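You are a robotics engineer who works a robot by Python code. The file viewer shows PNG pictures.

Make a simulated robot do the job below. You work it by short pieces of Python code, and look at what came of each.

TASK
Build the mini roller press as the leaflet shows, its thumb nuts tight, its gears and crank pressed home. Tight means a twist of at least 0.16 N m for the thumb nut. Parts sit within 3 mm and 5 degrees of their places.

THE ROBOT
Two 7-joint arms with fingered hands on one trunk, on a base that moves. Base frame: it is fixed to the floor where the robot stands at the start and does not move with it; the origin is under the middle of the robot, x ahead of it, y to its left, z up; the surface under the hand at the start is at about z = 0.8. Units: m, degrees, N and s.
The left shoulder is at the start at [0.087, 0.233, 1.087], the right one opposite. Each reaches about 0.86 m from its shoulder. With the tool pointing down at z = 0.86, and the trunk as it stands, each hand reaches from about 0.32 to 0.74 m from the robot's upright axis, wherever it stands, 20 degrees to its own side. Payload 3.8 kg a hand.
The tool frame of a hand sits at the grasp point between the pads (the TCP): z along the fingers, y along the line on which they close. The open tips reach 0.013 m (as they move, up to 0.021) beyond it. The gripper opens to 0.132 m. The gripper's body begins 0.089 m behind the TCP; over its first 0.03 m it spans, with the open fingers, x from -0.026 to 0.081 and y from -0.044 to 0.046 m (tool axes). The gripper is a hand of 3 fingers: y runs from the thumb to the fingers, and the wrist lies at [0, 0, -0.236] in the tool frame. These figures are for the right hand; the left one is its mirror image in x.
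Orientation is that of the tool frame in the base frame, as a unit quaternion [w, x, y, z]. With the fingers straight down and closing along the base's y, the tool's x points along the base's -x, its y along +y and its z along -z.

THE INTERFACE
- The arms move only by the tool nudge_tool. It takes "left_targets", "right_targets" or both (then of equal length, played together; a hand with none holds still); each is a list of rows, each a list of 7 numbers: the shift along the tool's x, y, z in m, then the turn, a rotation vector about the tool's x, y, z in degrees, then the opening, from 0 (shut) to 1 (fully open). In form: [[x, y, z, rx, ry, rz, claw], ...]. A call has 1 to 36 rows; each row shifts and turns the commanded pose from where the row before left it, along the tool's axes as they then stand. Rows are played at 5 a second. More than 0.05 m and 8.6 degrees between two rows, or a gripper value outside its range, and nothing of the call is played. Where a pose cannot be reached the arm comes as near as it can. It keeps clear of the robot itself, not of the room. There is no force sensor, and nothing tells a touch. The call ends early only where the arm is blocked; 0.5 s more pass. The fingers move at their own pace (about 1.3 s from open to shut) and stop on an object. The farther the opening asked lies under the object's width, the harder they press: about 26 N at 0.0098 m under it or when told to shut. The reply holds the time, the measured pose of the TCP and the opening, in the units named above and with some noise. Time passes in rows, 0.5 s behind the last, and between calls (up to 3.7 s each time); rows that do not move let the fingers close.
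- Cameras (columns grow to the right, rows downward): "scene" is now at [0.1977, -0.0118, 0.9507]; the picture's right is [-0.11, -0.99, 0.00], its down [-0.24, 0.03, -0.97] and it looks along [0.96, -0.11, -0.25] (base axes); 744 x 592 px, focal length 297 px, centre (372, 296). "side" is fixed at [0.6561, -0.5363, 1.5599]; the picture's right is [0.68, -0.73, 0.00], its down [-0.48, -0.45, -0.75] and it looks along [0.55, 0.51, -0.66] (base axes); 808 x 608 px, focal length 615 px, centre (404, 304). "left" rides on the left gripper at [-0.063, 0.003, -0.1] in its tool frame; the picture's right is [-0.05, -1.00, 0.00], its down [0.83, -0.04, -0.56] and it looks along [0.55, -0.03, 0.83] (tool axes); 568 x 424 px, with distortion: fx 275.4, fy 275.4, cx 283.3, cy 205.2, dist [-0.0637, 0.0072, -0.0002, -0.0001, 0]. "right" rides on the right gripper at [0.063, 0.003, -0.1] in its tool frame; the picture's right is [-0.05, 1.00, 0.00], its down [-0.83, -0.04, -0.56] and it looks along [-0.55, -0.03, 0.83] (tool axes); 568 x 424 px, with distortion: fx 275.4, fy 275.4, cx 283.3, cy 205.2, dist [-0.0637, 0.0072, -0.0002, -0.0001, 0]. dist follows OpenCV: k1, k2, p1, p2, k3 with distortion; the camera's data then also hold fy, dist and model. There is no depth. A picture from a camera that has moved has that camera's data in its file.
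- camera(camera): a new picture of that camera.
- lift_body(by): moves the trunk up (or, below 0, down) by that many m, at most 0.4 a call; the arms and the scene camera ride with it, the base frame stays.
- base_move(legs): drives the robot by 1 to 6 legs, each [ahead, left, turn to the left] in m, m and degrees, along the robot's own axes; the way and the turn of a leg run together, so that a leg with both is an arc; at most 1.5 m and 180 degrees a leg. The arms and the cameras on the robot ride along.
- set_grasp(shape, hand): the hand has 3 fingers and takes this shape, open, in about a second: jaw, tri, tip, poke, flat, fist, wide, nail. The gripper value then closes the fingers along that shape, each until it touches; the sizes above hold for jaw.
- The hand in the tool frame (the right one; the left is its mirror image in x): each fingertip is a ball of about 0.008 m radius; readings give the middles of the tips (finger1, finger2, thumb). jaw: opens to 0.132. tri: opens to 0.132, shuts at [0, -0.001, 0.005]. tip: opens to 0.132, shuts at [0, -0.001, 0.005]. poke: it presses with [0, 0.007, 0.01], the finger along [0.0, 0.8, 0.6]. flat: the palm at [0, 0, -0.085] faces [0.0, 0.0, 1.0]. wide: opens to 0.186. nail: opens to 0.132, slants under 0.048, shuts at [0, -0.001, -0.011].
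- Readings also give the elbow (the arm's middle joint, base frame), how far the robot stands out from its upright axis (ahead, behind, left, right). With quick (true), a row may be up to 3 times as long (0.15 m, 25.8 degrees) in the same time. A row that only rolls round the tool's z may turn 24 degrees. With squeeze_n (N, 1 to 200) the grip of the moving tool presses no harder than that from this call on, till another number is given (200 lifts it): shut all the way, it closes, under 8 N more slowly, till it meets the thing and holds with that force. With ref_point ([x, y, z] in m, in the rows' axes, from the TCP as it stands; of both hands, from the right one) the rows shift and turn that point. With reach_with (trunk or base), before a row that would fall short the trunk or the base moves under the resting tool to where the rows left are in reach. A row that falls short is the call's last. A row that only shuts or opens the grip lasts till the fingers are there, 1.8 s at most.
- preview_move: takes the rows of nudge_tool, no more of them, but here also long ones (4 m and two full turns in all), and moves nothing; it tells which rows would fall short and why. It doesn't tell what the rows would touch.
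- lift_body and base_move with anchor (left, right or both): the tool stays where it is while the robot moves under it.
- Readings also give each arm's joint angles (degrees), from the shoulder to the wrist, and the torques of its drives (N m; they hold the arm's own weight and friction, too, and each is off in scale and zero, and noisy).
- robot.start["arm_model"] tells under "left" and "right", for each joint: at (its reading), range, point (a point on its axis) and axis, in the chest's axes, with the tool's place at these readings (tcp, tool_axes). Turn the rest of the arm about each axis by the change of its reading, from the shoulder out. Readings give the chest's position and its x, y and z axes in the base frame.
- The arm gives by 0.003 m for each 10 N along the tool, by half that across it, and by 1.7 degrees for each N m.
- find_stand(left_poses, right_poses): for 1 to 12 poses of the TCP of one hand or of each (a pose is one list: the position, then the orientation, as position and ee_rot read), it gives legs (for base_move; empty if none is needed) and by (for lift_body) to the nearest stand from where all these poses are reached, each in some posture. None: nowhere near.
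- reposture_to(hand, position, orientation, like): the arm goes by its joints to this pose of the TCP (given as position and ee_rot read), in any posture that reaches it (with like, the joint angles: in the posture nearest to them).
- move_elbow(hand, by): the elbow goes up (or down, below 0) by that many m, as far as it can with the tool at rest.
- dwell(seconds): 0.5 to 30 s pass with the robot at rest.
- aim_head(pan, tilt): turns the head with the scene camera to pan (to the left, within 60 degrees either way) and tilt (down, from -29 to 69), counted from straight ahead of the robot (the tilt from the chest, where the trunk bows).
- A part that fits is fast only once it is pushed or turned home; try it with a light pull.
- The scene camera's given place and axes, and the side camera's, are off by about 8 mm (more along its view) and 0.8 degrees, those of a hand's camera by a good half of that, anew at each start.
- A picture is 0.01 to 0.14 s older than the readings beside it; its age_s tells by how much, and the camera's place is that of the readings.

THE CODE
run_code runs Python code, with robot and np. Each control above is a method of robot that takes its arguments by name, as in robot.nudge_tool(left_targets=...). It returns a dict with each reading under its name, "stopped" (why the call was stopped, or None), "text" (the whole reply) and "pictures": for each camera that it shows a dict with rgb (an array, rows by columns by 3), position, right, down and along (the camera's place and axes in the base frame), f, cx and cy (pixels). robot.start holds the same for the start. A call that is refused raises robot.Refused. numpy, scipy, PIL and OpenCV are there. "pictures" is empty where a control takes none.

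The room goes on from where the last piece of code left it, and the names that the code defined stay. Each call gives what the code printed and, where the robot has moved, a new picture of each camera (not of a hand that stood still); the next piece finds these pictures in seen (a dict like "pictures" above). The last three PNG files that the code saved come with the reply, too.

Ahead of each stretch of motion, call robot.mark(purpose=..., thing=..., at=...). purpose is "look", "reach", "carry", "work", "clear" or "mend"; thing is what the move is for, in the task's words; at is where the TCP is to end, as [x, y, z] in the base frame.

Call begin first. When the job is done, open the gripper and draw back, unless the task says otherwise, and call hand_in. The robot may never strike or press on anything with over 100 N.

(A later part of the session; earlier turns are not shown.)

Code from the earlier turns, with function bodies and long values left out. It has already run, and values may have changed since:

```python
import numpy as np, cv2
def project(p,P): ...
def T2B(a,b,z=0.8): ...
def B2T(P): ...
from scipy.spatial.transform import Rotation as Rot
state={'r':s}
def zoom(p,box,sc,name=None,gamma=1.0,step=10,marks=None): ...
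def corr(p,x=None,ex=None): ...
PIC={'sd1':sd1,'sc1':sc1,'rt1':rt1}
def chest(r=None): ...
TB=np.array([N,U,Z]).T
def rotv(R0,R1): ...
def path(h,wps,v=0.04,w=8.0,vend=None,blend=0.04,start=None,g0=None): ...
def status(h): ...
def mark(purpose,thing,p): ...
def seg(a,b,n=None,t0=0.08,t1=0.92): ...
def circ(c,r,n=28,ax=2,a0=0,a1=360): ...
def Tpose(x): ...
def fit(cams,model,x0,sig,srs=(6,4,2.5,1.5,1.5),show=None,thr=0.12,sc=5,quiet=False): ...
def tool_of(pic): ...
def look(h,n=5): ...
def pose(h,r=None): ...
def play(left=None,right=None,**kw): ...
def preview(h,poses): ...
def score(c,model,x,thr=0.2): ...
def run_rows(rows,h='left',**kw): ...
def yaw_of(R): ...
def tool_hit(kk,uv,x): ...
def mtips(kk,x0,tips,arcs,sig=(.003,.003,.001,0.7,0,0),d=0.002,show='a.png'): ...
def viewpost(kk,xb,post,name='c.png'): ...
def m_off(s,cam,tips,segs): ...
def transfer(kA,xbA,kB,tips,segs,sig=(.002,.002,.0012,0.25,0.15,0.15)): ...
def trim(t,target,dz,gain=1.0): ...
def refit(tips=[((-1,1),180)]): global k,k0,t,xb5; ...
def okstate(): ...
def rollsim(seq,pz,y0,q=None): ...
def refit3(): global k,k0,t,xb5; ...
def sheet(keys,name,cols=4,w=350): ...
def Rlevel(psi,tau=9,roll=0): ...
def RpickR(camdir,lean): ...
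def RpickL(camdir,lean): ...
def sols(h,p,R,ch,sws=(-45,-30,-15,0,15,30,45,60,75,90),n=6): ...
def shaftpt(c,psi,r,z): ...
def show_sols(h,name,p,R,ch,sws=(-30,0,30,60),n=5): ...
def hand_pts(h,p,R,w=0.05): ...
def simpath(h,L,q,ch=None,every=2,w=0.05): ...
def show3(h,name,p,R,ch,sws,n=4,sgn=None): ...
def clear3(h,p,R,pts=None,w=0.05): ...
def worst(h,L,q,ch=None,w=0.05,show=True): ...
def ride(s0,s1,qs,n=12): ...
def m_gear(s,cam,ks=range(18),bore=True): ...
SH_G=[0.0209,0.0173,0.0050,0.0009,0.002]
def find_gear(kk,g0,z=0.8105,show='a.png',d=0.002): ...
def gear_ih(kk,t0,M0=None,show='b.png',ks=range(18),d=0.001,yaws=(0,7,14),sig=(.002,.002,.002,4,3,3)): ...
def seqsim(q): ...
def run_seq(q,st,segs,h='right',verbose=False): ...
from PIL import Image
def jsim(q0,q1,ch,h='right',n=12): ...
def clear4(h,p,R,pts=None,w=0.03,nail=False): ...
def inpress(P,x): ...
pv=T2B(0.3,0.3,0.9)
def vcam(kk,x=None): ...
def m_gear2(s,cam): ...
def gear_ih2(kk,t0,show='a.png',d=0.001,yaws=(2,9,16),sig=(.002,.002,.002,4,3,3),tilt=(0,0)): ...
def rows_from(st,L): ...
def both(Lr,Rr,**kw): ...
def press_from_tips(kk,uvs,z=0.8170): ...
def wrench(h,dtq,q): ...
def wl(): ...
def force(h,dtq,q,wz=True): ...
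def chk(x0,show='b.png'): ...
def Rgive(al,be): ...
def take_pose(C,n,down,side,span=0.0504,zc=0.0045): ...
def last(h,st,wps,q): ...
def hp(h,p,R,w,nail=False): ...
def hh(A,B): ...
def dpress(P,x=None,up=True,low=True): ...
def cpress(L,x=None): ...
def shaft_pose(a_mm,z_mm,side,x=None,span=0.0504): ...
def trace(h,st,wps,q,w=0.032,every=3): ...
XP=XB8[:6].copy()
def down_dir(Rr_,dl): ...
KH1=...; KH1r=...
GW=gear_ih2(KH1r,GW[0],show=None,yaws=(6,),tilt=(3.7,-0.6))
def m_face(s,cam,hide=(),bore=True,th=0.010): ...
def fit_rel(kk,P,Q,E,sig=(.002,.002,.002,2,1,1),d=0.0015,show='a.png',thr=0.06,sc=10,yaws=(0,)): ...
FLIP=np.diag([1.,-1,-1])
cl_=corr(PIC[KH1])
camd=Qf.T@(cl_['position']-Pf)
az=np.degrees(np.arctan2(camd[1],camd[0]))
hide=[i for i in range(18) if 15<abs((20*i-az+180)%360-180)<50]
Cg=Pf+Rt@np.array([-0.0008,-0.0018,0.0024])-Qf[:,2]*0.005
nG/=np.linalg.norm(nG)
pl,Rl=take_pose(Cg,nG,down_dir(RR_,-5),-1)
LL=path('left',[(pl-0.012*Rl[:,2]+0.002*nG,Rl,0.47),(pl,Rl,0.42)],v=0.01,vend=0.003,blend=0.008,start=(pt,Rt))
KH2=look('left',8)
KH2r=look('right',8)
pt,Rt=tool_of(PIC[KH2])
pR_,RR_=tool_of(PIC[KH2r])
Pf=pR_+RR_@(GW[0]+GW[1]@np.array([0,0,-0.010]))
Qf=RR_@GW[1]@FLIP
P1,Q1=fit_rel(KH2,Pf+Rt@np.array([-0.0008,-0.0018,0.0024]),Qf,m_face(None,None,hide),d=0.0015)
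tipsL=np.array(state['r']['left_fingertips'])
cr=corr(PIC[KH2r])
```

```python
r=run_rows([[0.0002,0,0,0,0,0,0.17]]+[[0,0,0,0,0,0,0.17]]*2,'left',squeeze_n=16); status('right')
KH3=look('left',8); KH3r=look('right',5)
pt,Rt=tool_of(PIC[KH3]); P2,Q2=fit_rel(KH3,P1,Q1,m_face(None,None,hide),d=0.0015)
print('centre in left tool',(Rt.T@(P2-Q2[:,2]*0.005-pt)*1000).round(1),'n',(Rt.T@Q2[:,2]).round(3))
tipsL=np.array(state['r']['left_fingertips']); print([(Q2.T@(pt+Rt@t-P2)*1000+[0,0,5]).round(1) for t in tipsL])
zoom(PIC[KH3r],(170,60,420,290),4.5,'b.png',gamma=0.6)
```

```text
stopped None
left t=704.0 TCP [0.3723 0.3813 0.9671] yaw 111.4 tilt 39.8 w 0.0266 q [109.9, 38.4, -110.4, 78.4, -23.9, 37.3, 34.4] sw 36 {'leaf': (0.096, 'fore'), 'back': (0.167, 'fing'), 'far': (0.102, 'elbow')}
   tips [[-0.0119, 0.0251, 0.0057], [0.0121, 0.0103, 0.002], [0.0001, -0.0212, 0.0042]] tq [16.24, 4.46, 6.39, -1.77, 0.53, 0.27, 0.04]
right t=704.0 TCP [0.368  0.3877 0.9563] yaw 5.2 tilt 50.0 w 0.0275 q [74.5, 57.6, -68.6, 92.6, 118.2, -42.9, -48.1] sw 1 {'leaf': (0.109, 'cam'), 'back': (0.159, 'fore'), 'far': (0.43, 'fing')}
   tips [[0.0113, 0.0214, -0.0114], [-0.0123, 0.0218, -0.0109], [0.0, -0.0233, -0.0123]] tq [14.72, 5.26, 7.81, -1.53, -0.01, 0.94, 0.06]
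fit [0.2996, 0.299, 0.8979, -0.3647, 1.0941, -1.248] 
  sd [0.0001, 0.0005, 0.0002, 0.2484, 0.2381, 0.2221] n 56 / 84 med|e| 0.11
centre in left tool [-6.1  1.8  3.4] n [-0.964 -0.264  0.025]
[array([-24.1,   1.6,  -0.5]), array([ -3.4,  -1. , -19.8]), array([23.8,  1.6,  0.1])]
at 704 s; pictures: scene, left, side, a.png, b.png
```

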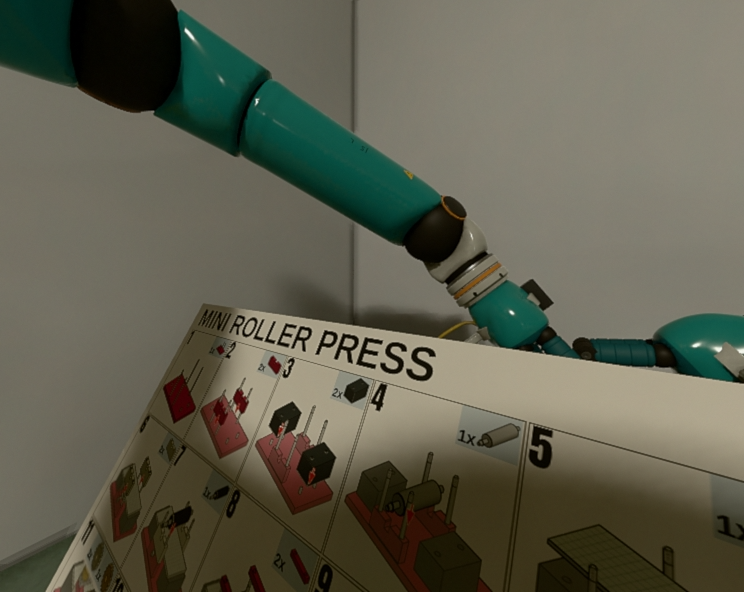

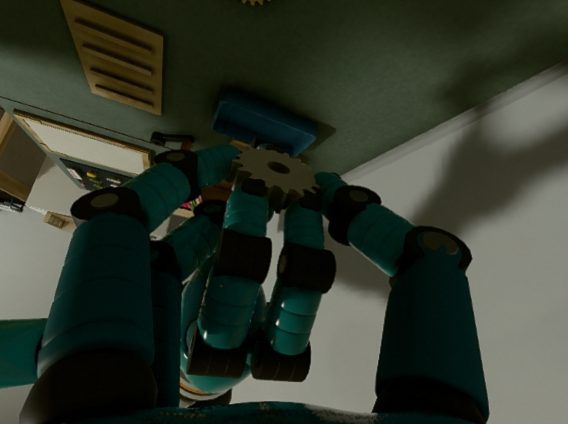

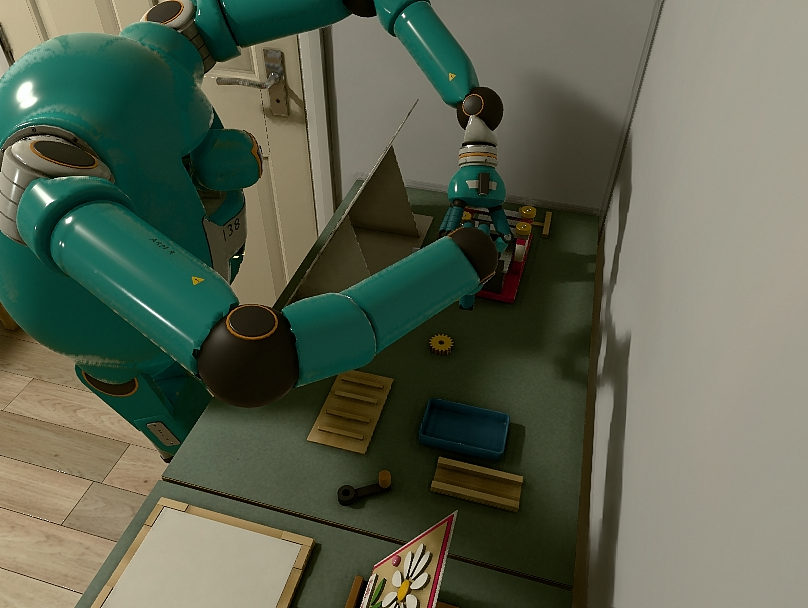

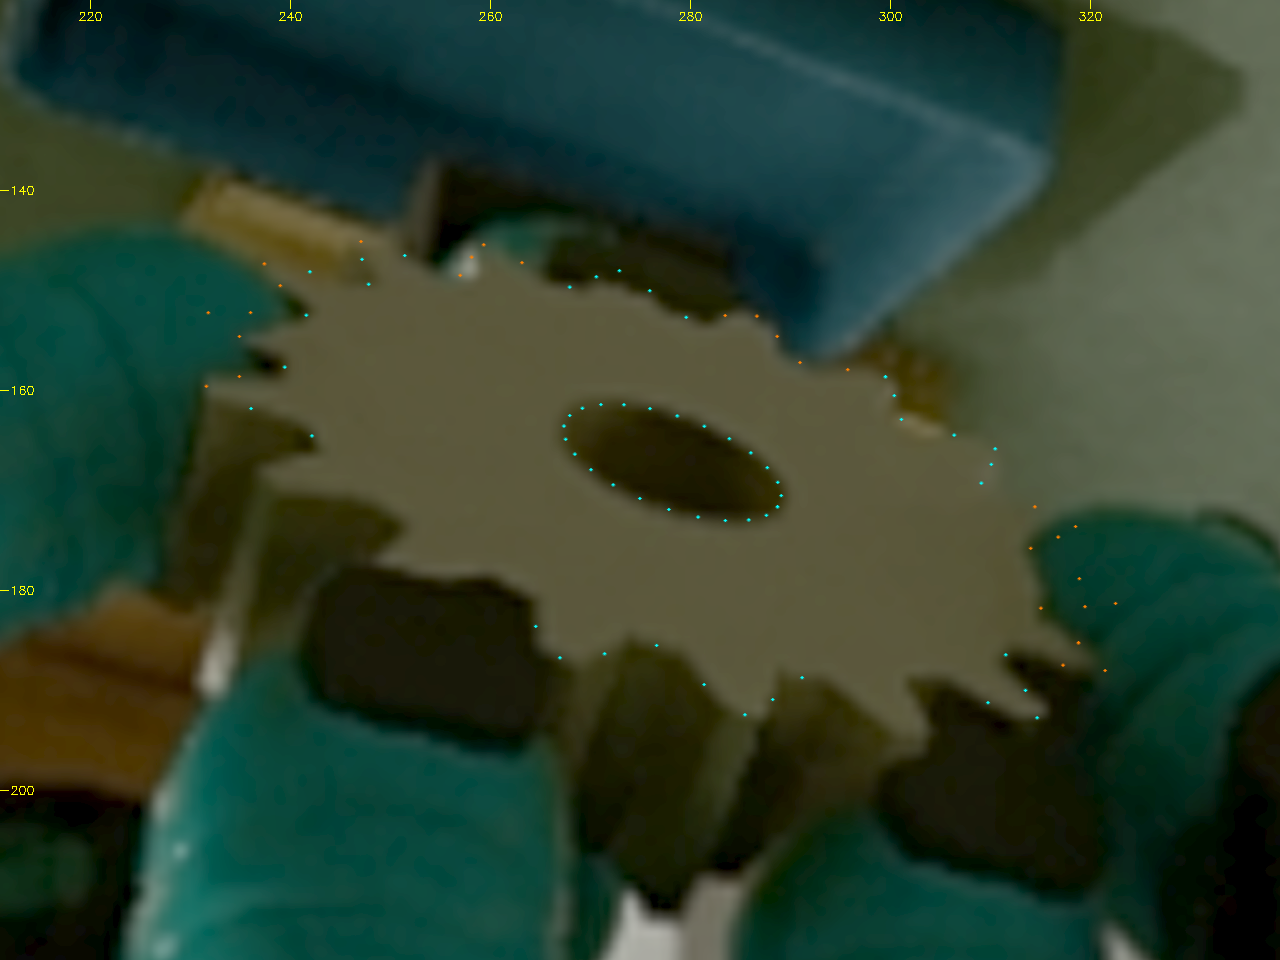

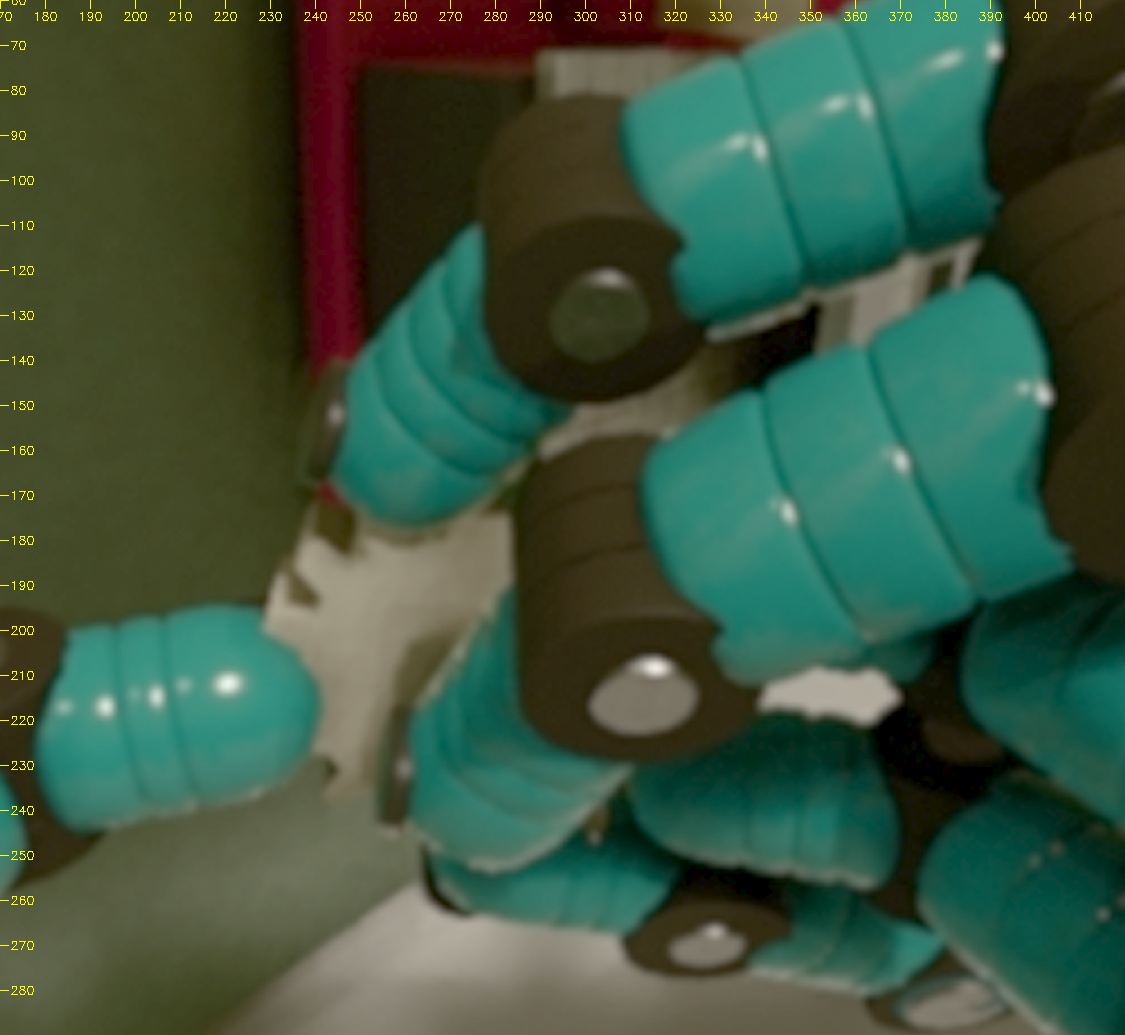

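```python
def hp2(h,p,R,tips,body=True,rs=(0.008,0.0095,0.009,0.012,0.010)):
    L=[]
    for t in tips:
        t=np.array(t,float); sg=1 if abs(t[0])>0.006 else -1; x=0.012*np.sign(t[0]) if sg>0 else 0; yt=abs(t[1]); w=2*(yt-0.008); nail=np.clip((0.004-t[2])/0.015,0,1)
        a=np.array([x,t[1],t[2]]); b=np.array([x,sg*(yt+0.011+0.009*nail),-0.014-0.006*nail]); c=np.array([x,sg*(0.049+0.17*(w-0.034)+0.012*nail),-0.045]); d=np.array([x,sg*0.032,-0.09])
        L+=[(a,rs[0],'tip'),((a+b)/2,0.0085,'dl'),(b,rs[1],'dist'),((2*b+c)/3,rs[2],'mid'),((b+2*c)/3,rs[2],'mid'),(c,rs[3],'knuck'),((2*c+d)/3,rs[4],'prox'),((c+2*d)/3,rs[4],'prox'),(d,0.013,'base')]
    L=[(p+R@c,r_,n) for c,r_,n in L]
    return L+([l for l in hand_pts(h,p,R) if l[2] in('palm','hand','wrist','cam','camarm','brk')] if body else [])
pR_,RR_=tool_of(PIC[KH3r]); A=hp2('left',pt,Rt,tipsL)
def rt(w): return [[0.012,w/2+0.008,-0.011],[-0.012,w/2+0.008,-0.011],[0,-w/2-0.009,-0.011]]
print('now',hh(A,hp2('right',pR_,RR_,state['r']['right_fingertips'])))
cl_=corr(PIC[KH3]); cr=corr(PIC[KH3r])
zoom(PIC[KH3],(60,100,480,424),2.6,'a.png',gamma=0.5,marks=[project(cl_,l[0]) for l in A[:27]+hp2('right',pR_,RR_,state['r']['right_fingertips'],False) if (l[0]-cl_['position'])@cl_['along']>0.02])
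for w in (0.04,0.046):
  for sx in (0,0.005,0.008,0.012):
    for sy in (0,0.004):
        print(w,sx,sy,[hh(A,hp2('right',pR_+RR_@np.array([-sx*min(1,d/0.012),sy*min(1,d/0.012),-d]),RR_,rt(w)))[0] for d in (0,0.004,0.008,0.012,0.018,0.025,0.035,0.05)])
```

```text
now (0.0033, 'dist', 'tip')
0.04 0 0 [0.0046, 0.0026, -0.0005, -0.0031, -0.0056, -0.005, 0.0002, 0.0128]
0.04 0 0.004 [0.0046, 0.0034, 0.0014, 0.0, -0.0029, -0.0036, 0.001, 0.0133]
0.04 0.005 0 [0.0046, 0.003, 0.0006, -0.0011, -0.0032, -0.0027, 0.0028, 0.0151]
0.04 0.005 0.004 [0.0046, 0.0038, 0.0023, 0.0018, 0.0001, 0.0005, 0.0047, 0.0156]
0.04 0.008 0 [0.0046, 0.0033, 0.0014, 0.0007, -0.0012, -0.0008, 0.0042, 0.0162]
0.04 0.008 0.004 [0.0046, 0.004, 0.0031, 0.0034, 0.0017, 0.0021, 0.0065, 0.0172]
0.04 0.012 0 [0.0046, 0.0037, 0.0028, 0.0035, 0.0019, 0.0023, 0.0066, 0.0178]
0.04 0.012 0.004 [0.0046, 0.0045, 0.0044, 0.0058, 0.0044, 0.0047, 0.0087, 0.0192]
0.046 0 0 [0.0047, 0.0044, 0.0016, -0.0007, -0.0033, -0.004, 0.0007, 0.0131]
0.046 0 0.004 [0.0047, 0.0053, 0.0034, 0.0013, -0.0015, -0.0021, 0.0022, 0.014]
0.046 0.005 0 [0.0047, 0.0048, 0.0025, 0.0011, -0.0008, -0.0003, 0.0044, 0.0154]
0.046 0.005 0.004 [0.0047, 0.0056, 0.0045, 0.0042, 0.0026, 0.0022, 0.0056, 0.0162]
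0.046 0.008 0 [0.0047, 0.005, 0.0033, 0.0026, 0.001, 0.0014, 0.0059, 0.0171]
0.046 0.008 0.004 [0.0047, 0.0059, 0.0052, 0.0056, 0.0042, 0.0045, 0.008, 0.0179]
0.046 0.012 0 [0.0047, 0.0052, 0.0046, 0.0052, 0.0037, 0.0041, 0.0081, 0.0188]
0.046 0.012 0.004 [0.0047, 0.0059, 0.0063, 0.0075, 0.0066, 0.0069, 0.0105, 0.0203]
at 704 s; pictures: a.png
```

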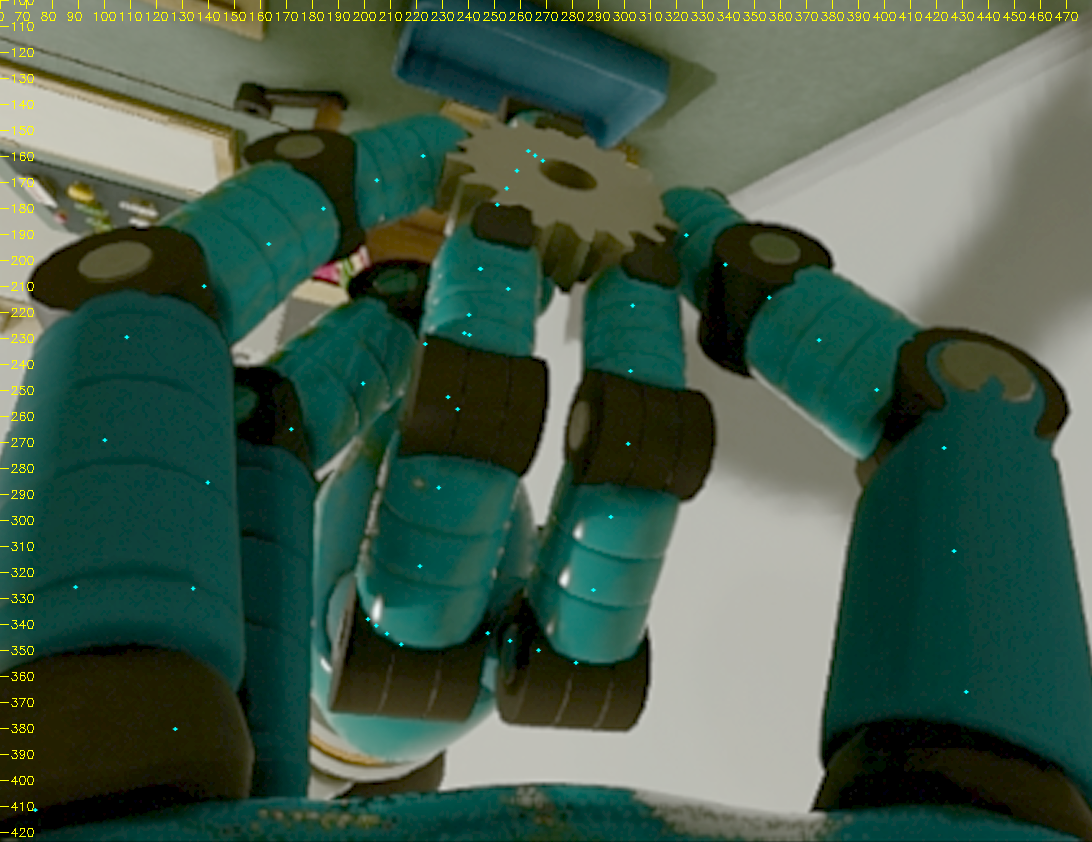

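```python
mark('clear','white gear',pR_+RR_@np.array([-0.012,0.003,-0.05]))
rows=[[0,0,0,0,0,0,0.29],[0,0,0,0,0,0,0.35],[0,0,0,0,0,0,0.35]]+[[-0.004,0.001,-0.004,0,0,0,0.35]]*3+[[0,0,-d,0,0,0,0.35] for d in (0.008,0.012,0.012,0.008)]
r=run_rows(rows,'right'); status('left')
KH4=look('left',10); KH4r=look('right',5)
pt,Rt=tool_of(PIC[KH4]); p3,R3=tool_of(PIC[KH3]); P2=pt+Rt@R3.T@(P2-p3); Q2=Rt@R3.T@Q2
cl_=corr(PIC[KH4]); camd=Q2.T@(cl_['position']-P2); az=np.degrees(np.arctan2(camd[1],camd[0]))
hide=[i for i in range(18) if 62<abs((20*i-az+180)%360-180)<112]
P2,Q2=fit_rel(KH4,P2,Q2,m_face(None,None,hide),d=0.0015,sig=(.002,.002,.002,3,3,3))
print('centre in left tool',(Rt.T@(P2-Q2[:,2]*0.005-pt)*1000).round(1),'n',(Rt.T@Q2[:,2]).round(3))
```

```text
stopped None
right t=707.6 TCP [0.3844 0.3498 0.9903] yaw 4.9 tilt 50.0 w 0.043 q [75.4, 62.8, -65.6, 92.0, 123.5, -48.4, -51.7] sw 1 {'leaf': (0.128, 'cam'), 'back': (0.143, 'fore'), 'far': (0.463, 'fing')}
   tips [[0.0115, 0.0311, -0.0109], [-0.0115, 0.0309, -0.0105], [-0.0005, -0.0318, -0.0119]] tq [14.5, 4.48, 7.91, -0.8, 0.44, 0.45, 0.01]
left t=707.6 TCP [0.3713 0.3811 0.9681] yaw 111.3 tilt 39.8 w 0.0259 q [110.1, 38.5, -110.4, 78.6, -23.9, 37.3, 34.5] sw 36 {'leaf': (0.097, 'fore'), 'back': (0.168, 'fing'), 'far': (0.102, 'elbow')}
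   tips [[-0.0122, 0.0246, 0.0055], [0.0122, 0.0123, 0.002], [0.0001, -0.0212, 0.0042]] tq [15.43, 4.36, 6.12, -3.22, 0.35, -0.3, 0.01]
fit [0.2995, 0.299, 0.9004, -0.7409, 0.1627, 0.9544] 
  sd [0.0001, 0.0006, 0.0003, 0.363, 0.3328, 0.2738] n 57 / 76 med|e| 0.22
centre in left tool [-6.6  2.2  2.5] n [-0.964 -0.267  0.008]
at 708 s; pictures: scene, right, side, a.png
```

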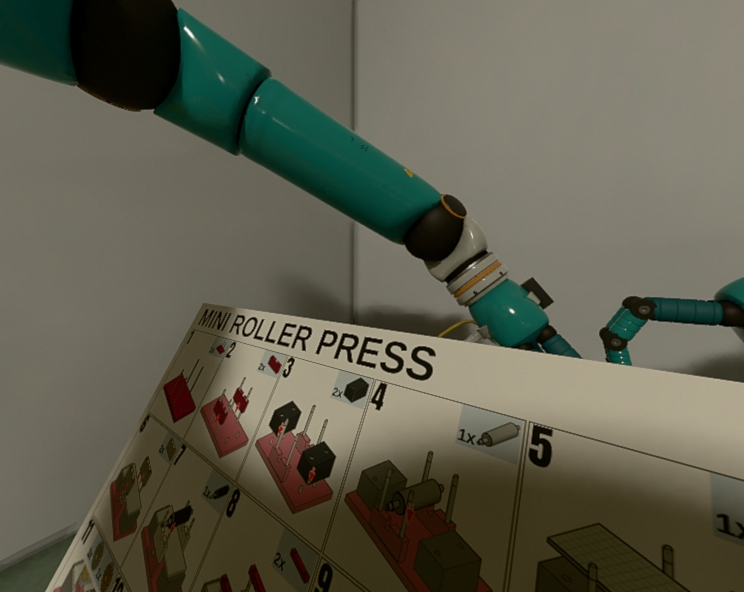

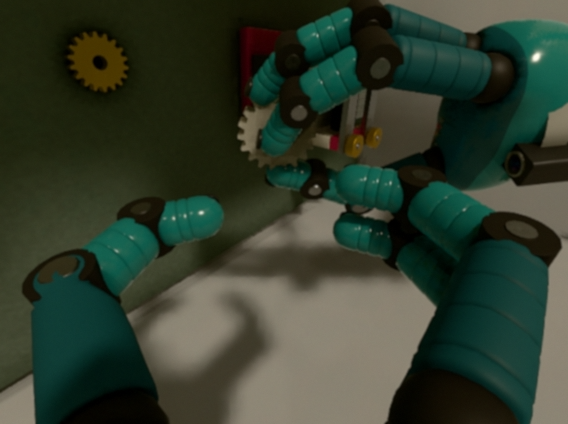

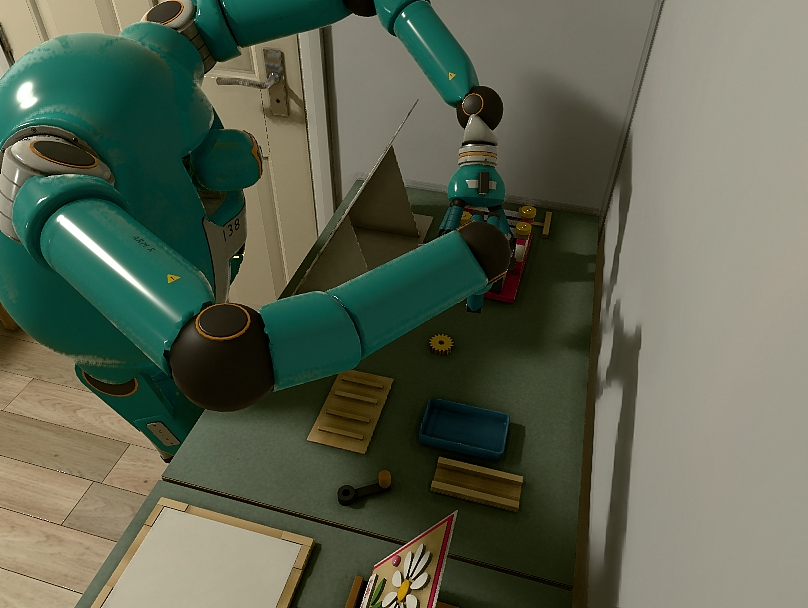

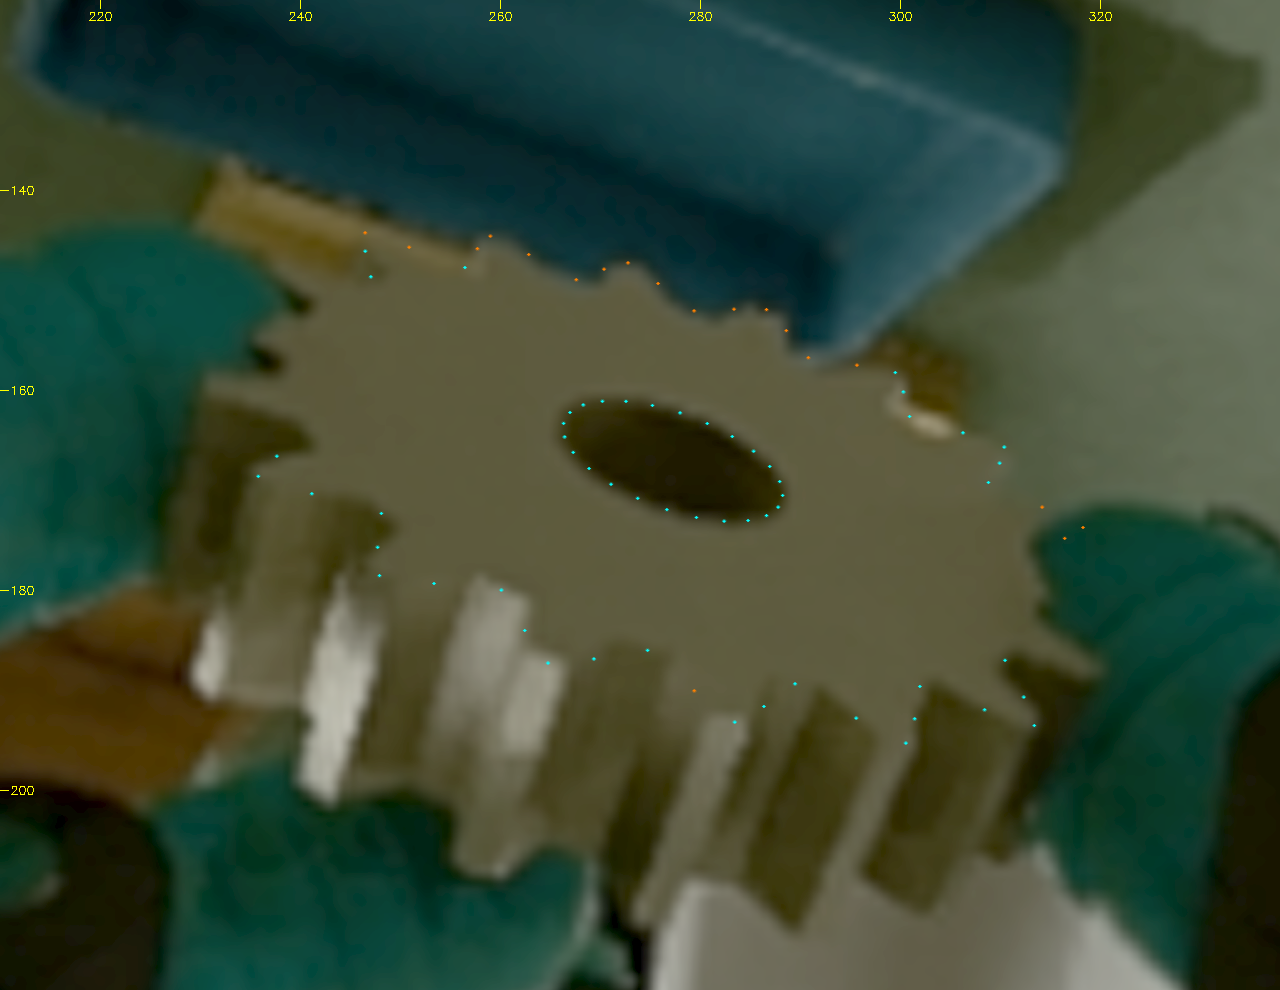

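```python
def frame_from(n,d):
    n=n/np.linalg.norm(n); d=d-n*(d@n); d/=np.linalg.norm(d); return np.c_[n,np.cross(d,n),d]
def put_pose(Ct,nt,a_mm,z_mm,sgn,x=None,tilt=0,b_mm=0):
    """Ct,nt: part centre and camera-side axis in the tool; sgn=+1: camera side faces the press"""
    P0,Q=Tpose(XP if x is None else x); C=P0+Q@np.array([a_mm,b_mm,z_mm])/1000
    dn=Q@np.array([0,-np.sin(np.radians(tilt)),-np.cos(np.radians(tilt))])
    R=frame_from(sgn*Q[:,0],dn)@frame_from(np.array(nt,float),np.array([0,0,1.])).T
    return C-R@np.array(Ct),R
Ct=np.array([-0.0063,0.002,0.0033]); nt=np.array([-0.964,-0.266,0.012])
p1,R1=put_pose(Ct,nt,-113,63.5,1); print(B2T(p1),yaw_of(R1))
qL=np.array(state['r']['left_joint angles'],float); chW=chest(); p0,R0=pose('left')
Rm=Rot.from_rotvec(0.65*Rot.from_matrix(R1@R0.T).as_rotvec()).as_matrix()@R0
wps=[(T2B(0.305,0.50,0.975),Rm),(p1+TB@np.array([0.0,-0.012,0.04]),R1),(p1,R1)]
trace('left',(p0,R0),wps,qL,every=2)
LL=path('left',[(a,b,0.17) for a,b in wps],v=0.022,w=6,vend=0.004,blend=0.03)
print(len(LL),min(min(v.min() for v in dpress(np.array([p+R@(Ct+0.021*(np.cos(t)*np.cross(nt,[0,0,1])+np.sin(t)*np.array([0,0,1]))+0.005*nt) for t in np.linspace(0,6.28,12)])).values()) for p,R,g in LL))
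A=hp2('right',*pose('right'),state['r']['right_fingertips']); print(min(hh(hp2('left',p,R,tipsL),A) for p,R,g in LL[:8])); print(preview('left',LL))
```

```text
[0.25972091 0.60882312 0.88323328] 12.963105475925927
0 [0.368 0.386 0.968] [ 110.   39. -110.   78.  -25.   40.   31.] sw 35 (0.109, 'fore') 0.124 (0.0927, 'nut', 'cam') 
2 [0.354 0.412 0.97 ] [ 110.   40. -109.   76.  -29.   48.   21.] sw 34 (0.116, 'knuck') 0.118 (0.0898, 'nut', 'cam') 
4 [0.339 0.439 0.971] [ 111.   41. -108.   76.  -34.   55.    9.] sw 34 (0.103, 'knuck') 0.113 (0.0971, 'nut', 'cam') 
6 [0.324 0.466 0.973] [ 112.   43. -109.   78.  -39.   60.   -1.] sw 34 (0.092, 'knuck') 0.108 (0.0829, 'nut', 'dist') 
8 [0.309 0.493 0.973] [ 114.   45. -109.   82.  -45.   63.  -11.] sw 34 (0.083, 'knuck') 0.1 (0.0608, 'nut', 'tip') 
10 [0.294 0.523 0.963] [ 115.   48. -111.   87.  -52.   63.  -20.] sw 35 (0.075, 'base') 0.088 (0.0374, 'nut', 'tip') 
12 [0.279 0.555 0.946] [ 115.   51. -113.   93.  -59.   61.  -27.] sw 36 (0.057, 'brk') 0.074 (0.0247, 'nut', 'tip') 
14 [0.265 0.586 0.929] [ 115.   55. -116.   99.  -67.   58.  -33.] sw 37 (0.035, 'brk') 0.059 (0.0301, 'nut', 'tip') 
16 [0.26  0.603 0.901] [ 113.   55. -118.  100.  -72.   55.  -35.] sw 38 (0.037, 'hand') 0.052 (0.0191, 'ush', 'tip') 
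18 [0.26  0.609 0.883] [ 111.   55. -119.   99.  -73.   53.  -35.] sw 39 (0.036, 'hand') 0.052 (0.0185, 'ush', 'tip') 
22 0.014546170546544303
(0.0248, 'dist', 'tip')
preview: every row is in reach
True
at 708 s; pictures: scene, side
```

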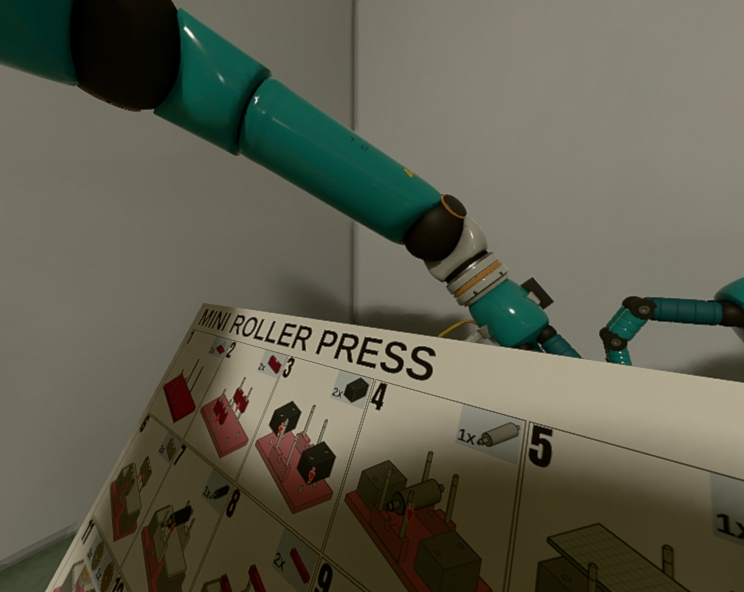

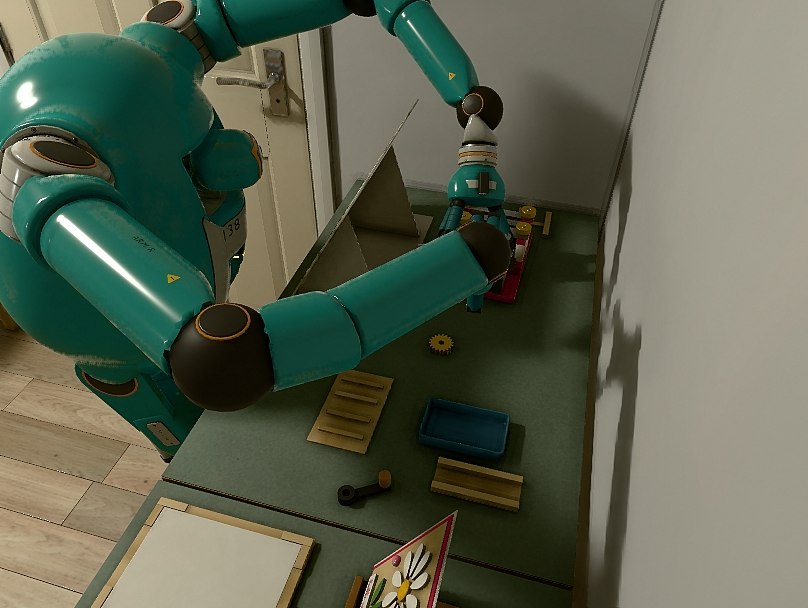

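```python
tipsL=np.array(state['r']['left_fingertips'])
for tl in (0,-10,-20,10):
    p1,R1=put_pose(Ct,nt,-113,63.5,1,tilt=tl)
    Rm=Rot.from_rotvec(0.65*Rot.from_matrix(R1@R0.T).as_rotvec()).as_matrix()@R0
    q,m6,W=last('left',(p0,R0),[(T2B(0.305,0.50,0.975),Rm),(p1+TB@np.array([0.0,-0.012,0.04]),R1),(p1,R1)],qL)
    print(tl,'wrist',B2T(p1-0.236*R1[:,2]).round(3),q.round(0),int(m6),W,[cpress(hp2('left',*put_pose(Ct,nt,a_,63.5,1,tilt=tl),tipsL)[:9]+hp2('left',*put_pose(Ct,nt,a_,63.5,1,tilt=tl),tipsL)[10:]) for a_ in (-83,-78)])
```

```text
0 wrist [0.257 0.609 1.119] [ 111.   55. -119.   99.  -73.   53.  -35.] 39 {'leaf': 0.034, 'back': 0.163, 'far': 0.052, 'table': 0.069, 'e': 0} [(0.0022, 'nut', 'mid'), (-0.0025, 'tie', 'mid')]
-10 wrist [0.255 0.567 1.115] [ 116.   47. -125.  101.  -78.   55.  -25.] 40 {'leaf': 0.034, 'back': 0.163, 'far': 0.089, 'table': 0.064, 'e': 0} [(0.0029, 'tie', 'mid'), (-0.0014, 'tie', 'mid')]
-20 wrist [0.253 0.527 1.104] [ 119.   39. -129.  100.  -81.   58.  -17.] 40 {'leaf': 0.033, 'back': 0.163, 'far': 0.127, 'table': 0.059, 'e': 0} [(0.0047, 'frame', 'dist'), (-0.0003, 'frame', 'dist')]
10 wrist [0.259 0.651 1.116] [ 104.   60. -112.   97.  -66.   53.  -46.] 39 {'leaf': 0.034, 'back': 0.164, 'far': 0.022, 'table': 0.065, 'e': 0} [(0.0004, 'nut', 'mid'), (-0.0044, 'nut', 'mid')]
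at 708 s; pictures: none, as the robot has not moved
```

```python
TILT=-10
p1,R1=put_pose(Ct,nt,-113,63.5,1,tilt=TILT)
Rm=Rot.from_rotvec(0.65*Rot.from_matrix(R1@R0.T).as_rotvec()).as_matrix()@R0
wps=[(T2B(0.305,0.50,0.975),Rm),(p1+TB@np.array([0.0,-0.015,0.04]),R1),(p1,R1)]
LL=path('left',[(a,b,0.17) for a,b in wps],v=0.022,w=6,vend=0.004,blend=0.03)
print(min(cpress(hp2('left',p,R,tipsL)) for p,R,g in LL),min(hh(hp2('left',p,R,tipsL),A) for p,R,g in LL[:8]))
if preview('left',LL):
    mark('carry','white gear',p1); r=play(left=LL)
    KI1=look('left',16); KI1r=look('right',10)
    Image.fromarray(np.clip(PIC[KI1]['rgb'],0,255).astype(np.uint8)).resize((1136,848)).save('a.png')
```

```text
(0.0189, 'ush', 'tip') (0.0251, 'dist', 'tip')
preview: every row is in reach
["left joints allow a turn about the tool's z of: [140.0, -210.0]"]
left t=712.5 TCP [0.259  0.6097 0.8813] yaw 13.0 tilt 10.1 w 0.0249 q [115.0, 47.6, -124.1, 100.5, -78.8, 54.8, -25.2] sw 45 {'leaf': (0.026, 'hand'), 'back': (0.244, 'cam'), 'far': (0.064, 'elbow')}
   tips [[-0.0114, 0.0239, 0.0064], [0.0116, 0.0141, 0.0038], [-0.0004, -0.0224, 0.0041]] tq [14.56, 2.96, 4.8, -2.54, -0.18, -0.02, 0.03]
   err mm [-0.7  1.4 -1.3] deg [-0.09  0.16  0.22]
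at 713 s; pictures: scene, left, side, a.png
```

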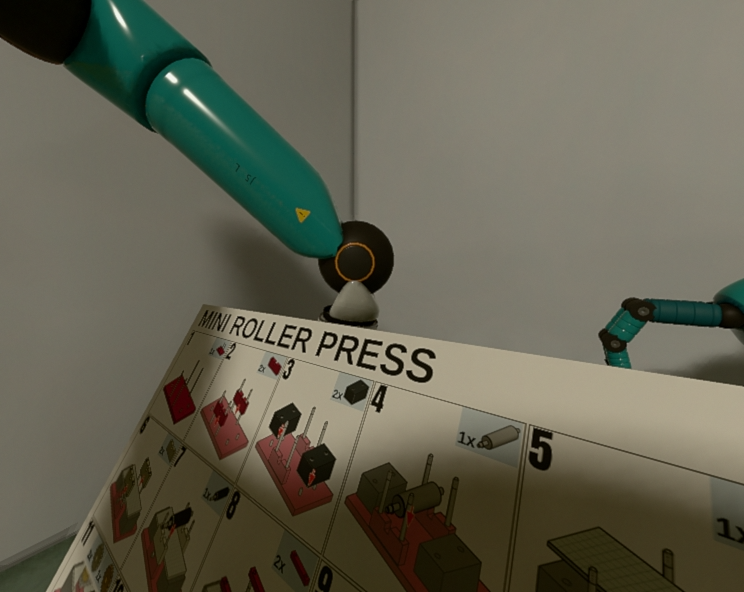

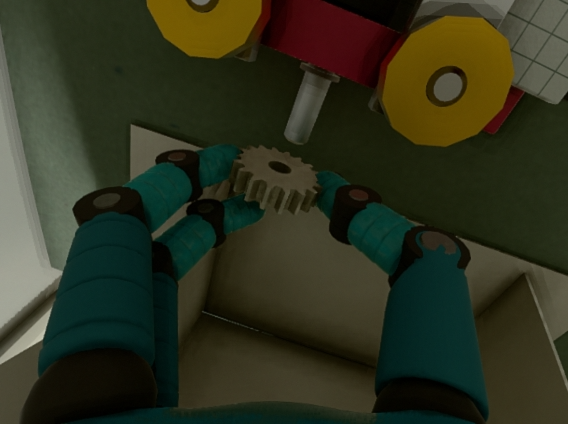

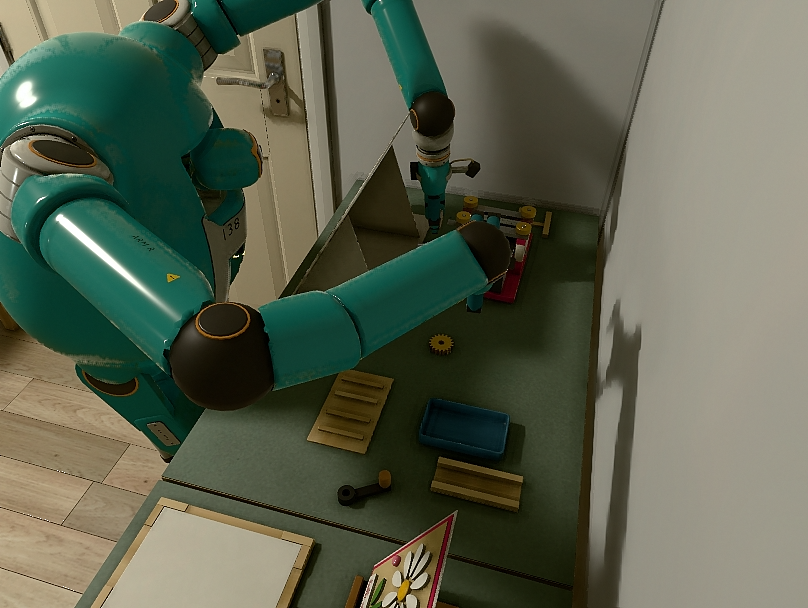

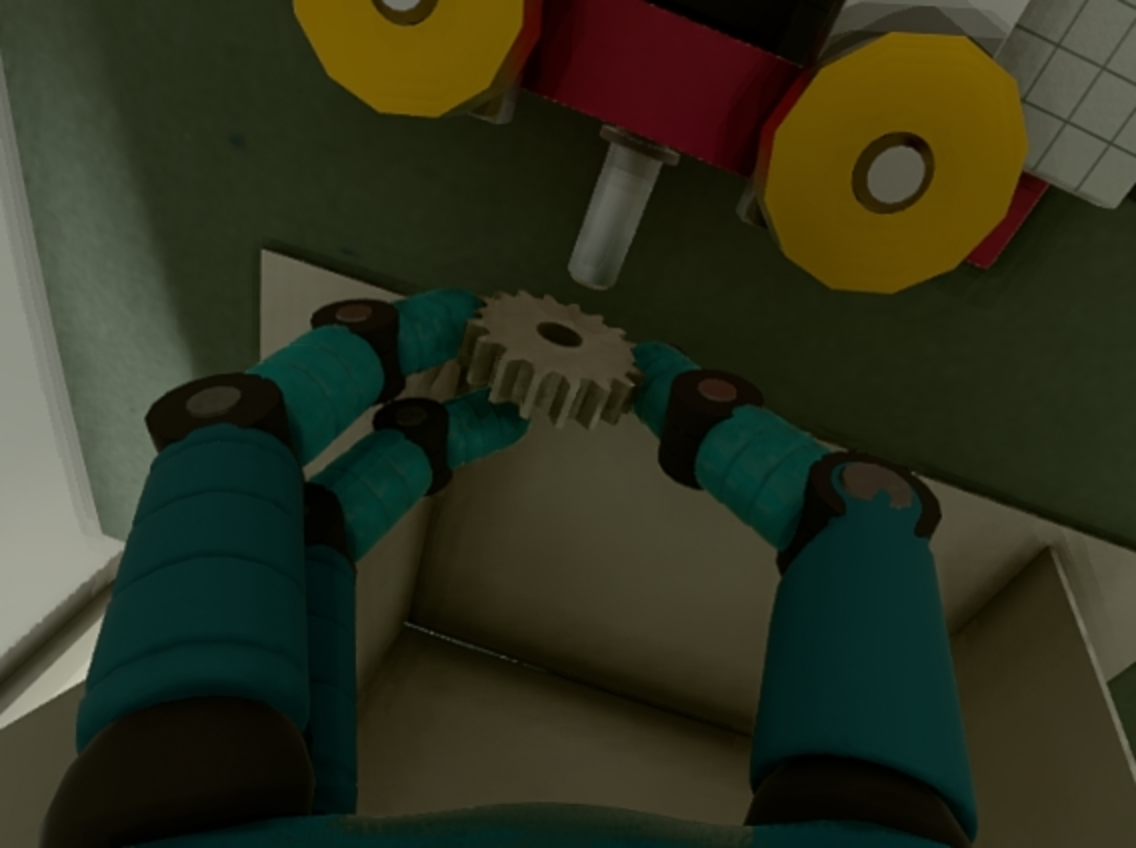

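```python
pt,Rt=tool_of(PIC[KI1]); p4,R4=tool_of(PIC[KH4]); Pg=pt+Rt@R4.T@(P2-p4); Qg=Rt@R4.T@Q2
def m_face2(hide,near,th=0.010):
    Rt_,Rr_,hb,wt,wr=SH_G[:5]; E=[m_face(None,None,hide)]
    for i in near:
        a=np.radians(20*i); M=np.array([[np.cos(a),-np.sin(a),0],[np.sin(a),np.cos(a),0],[0,0,1]])
        for sg in(1,-1): E.append(seg(M@[Rr_,sg*wr,-th],M@[Rt_,sg*wt,-th],1,0.6,0.6))
        E.append(seg(M@[Rt_,-wt,-th],M@[Rt_,wt,-th],1,0.5,0.5))
    return np.vstack(E)
dang=lambda i:(20*i-az+180)%360-180
hide=[i for i in range(18) if 62<abs(dang(i))<112]
Pg,Qg=fit_rel(KI1,Pg,Qg,m_face(None,None,hide),d=0.001,sig=(.002,.002,.002,3,3,3),thr=0.05)
Ct=Rt.T@(Pg-Qg[:,2]*0.005-pt); nt=Rt.T@Qg[:,2]; print('centre in left tool',(Ct*1000).round(2),'n',nt.round(3))
zoom(PIC[KI1],(240,20,400,160),7,'b.png',gamma=0.55)
Image.fromarray((255*np.clip(PIC[KI1r]['rgb']/255,0,1)**0.6).astype(np.uint8)).resize((1136,848)).save('c.png')
```

```text
fit [0.3009, 0.3008, 0.9, 1.3683, -0.3813, 0.0105] 
  sd [0.0001, 0.0006, 0.0003, 0.2144, 0.2311, 0.1807] n 73 / 76 med|e| 0.16
centre in left tool [-6.4   1.27  3.21] n [-0.966 -0.26   0.008]
at 713 s; pictures: a.png, b.png, c.png
```

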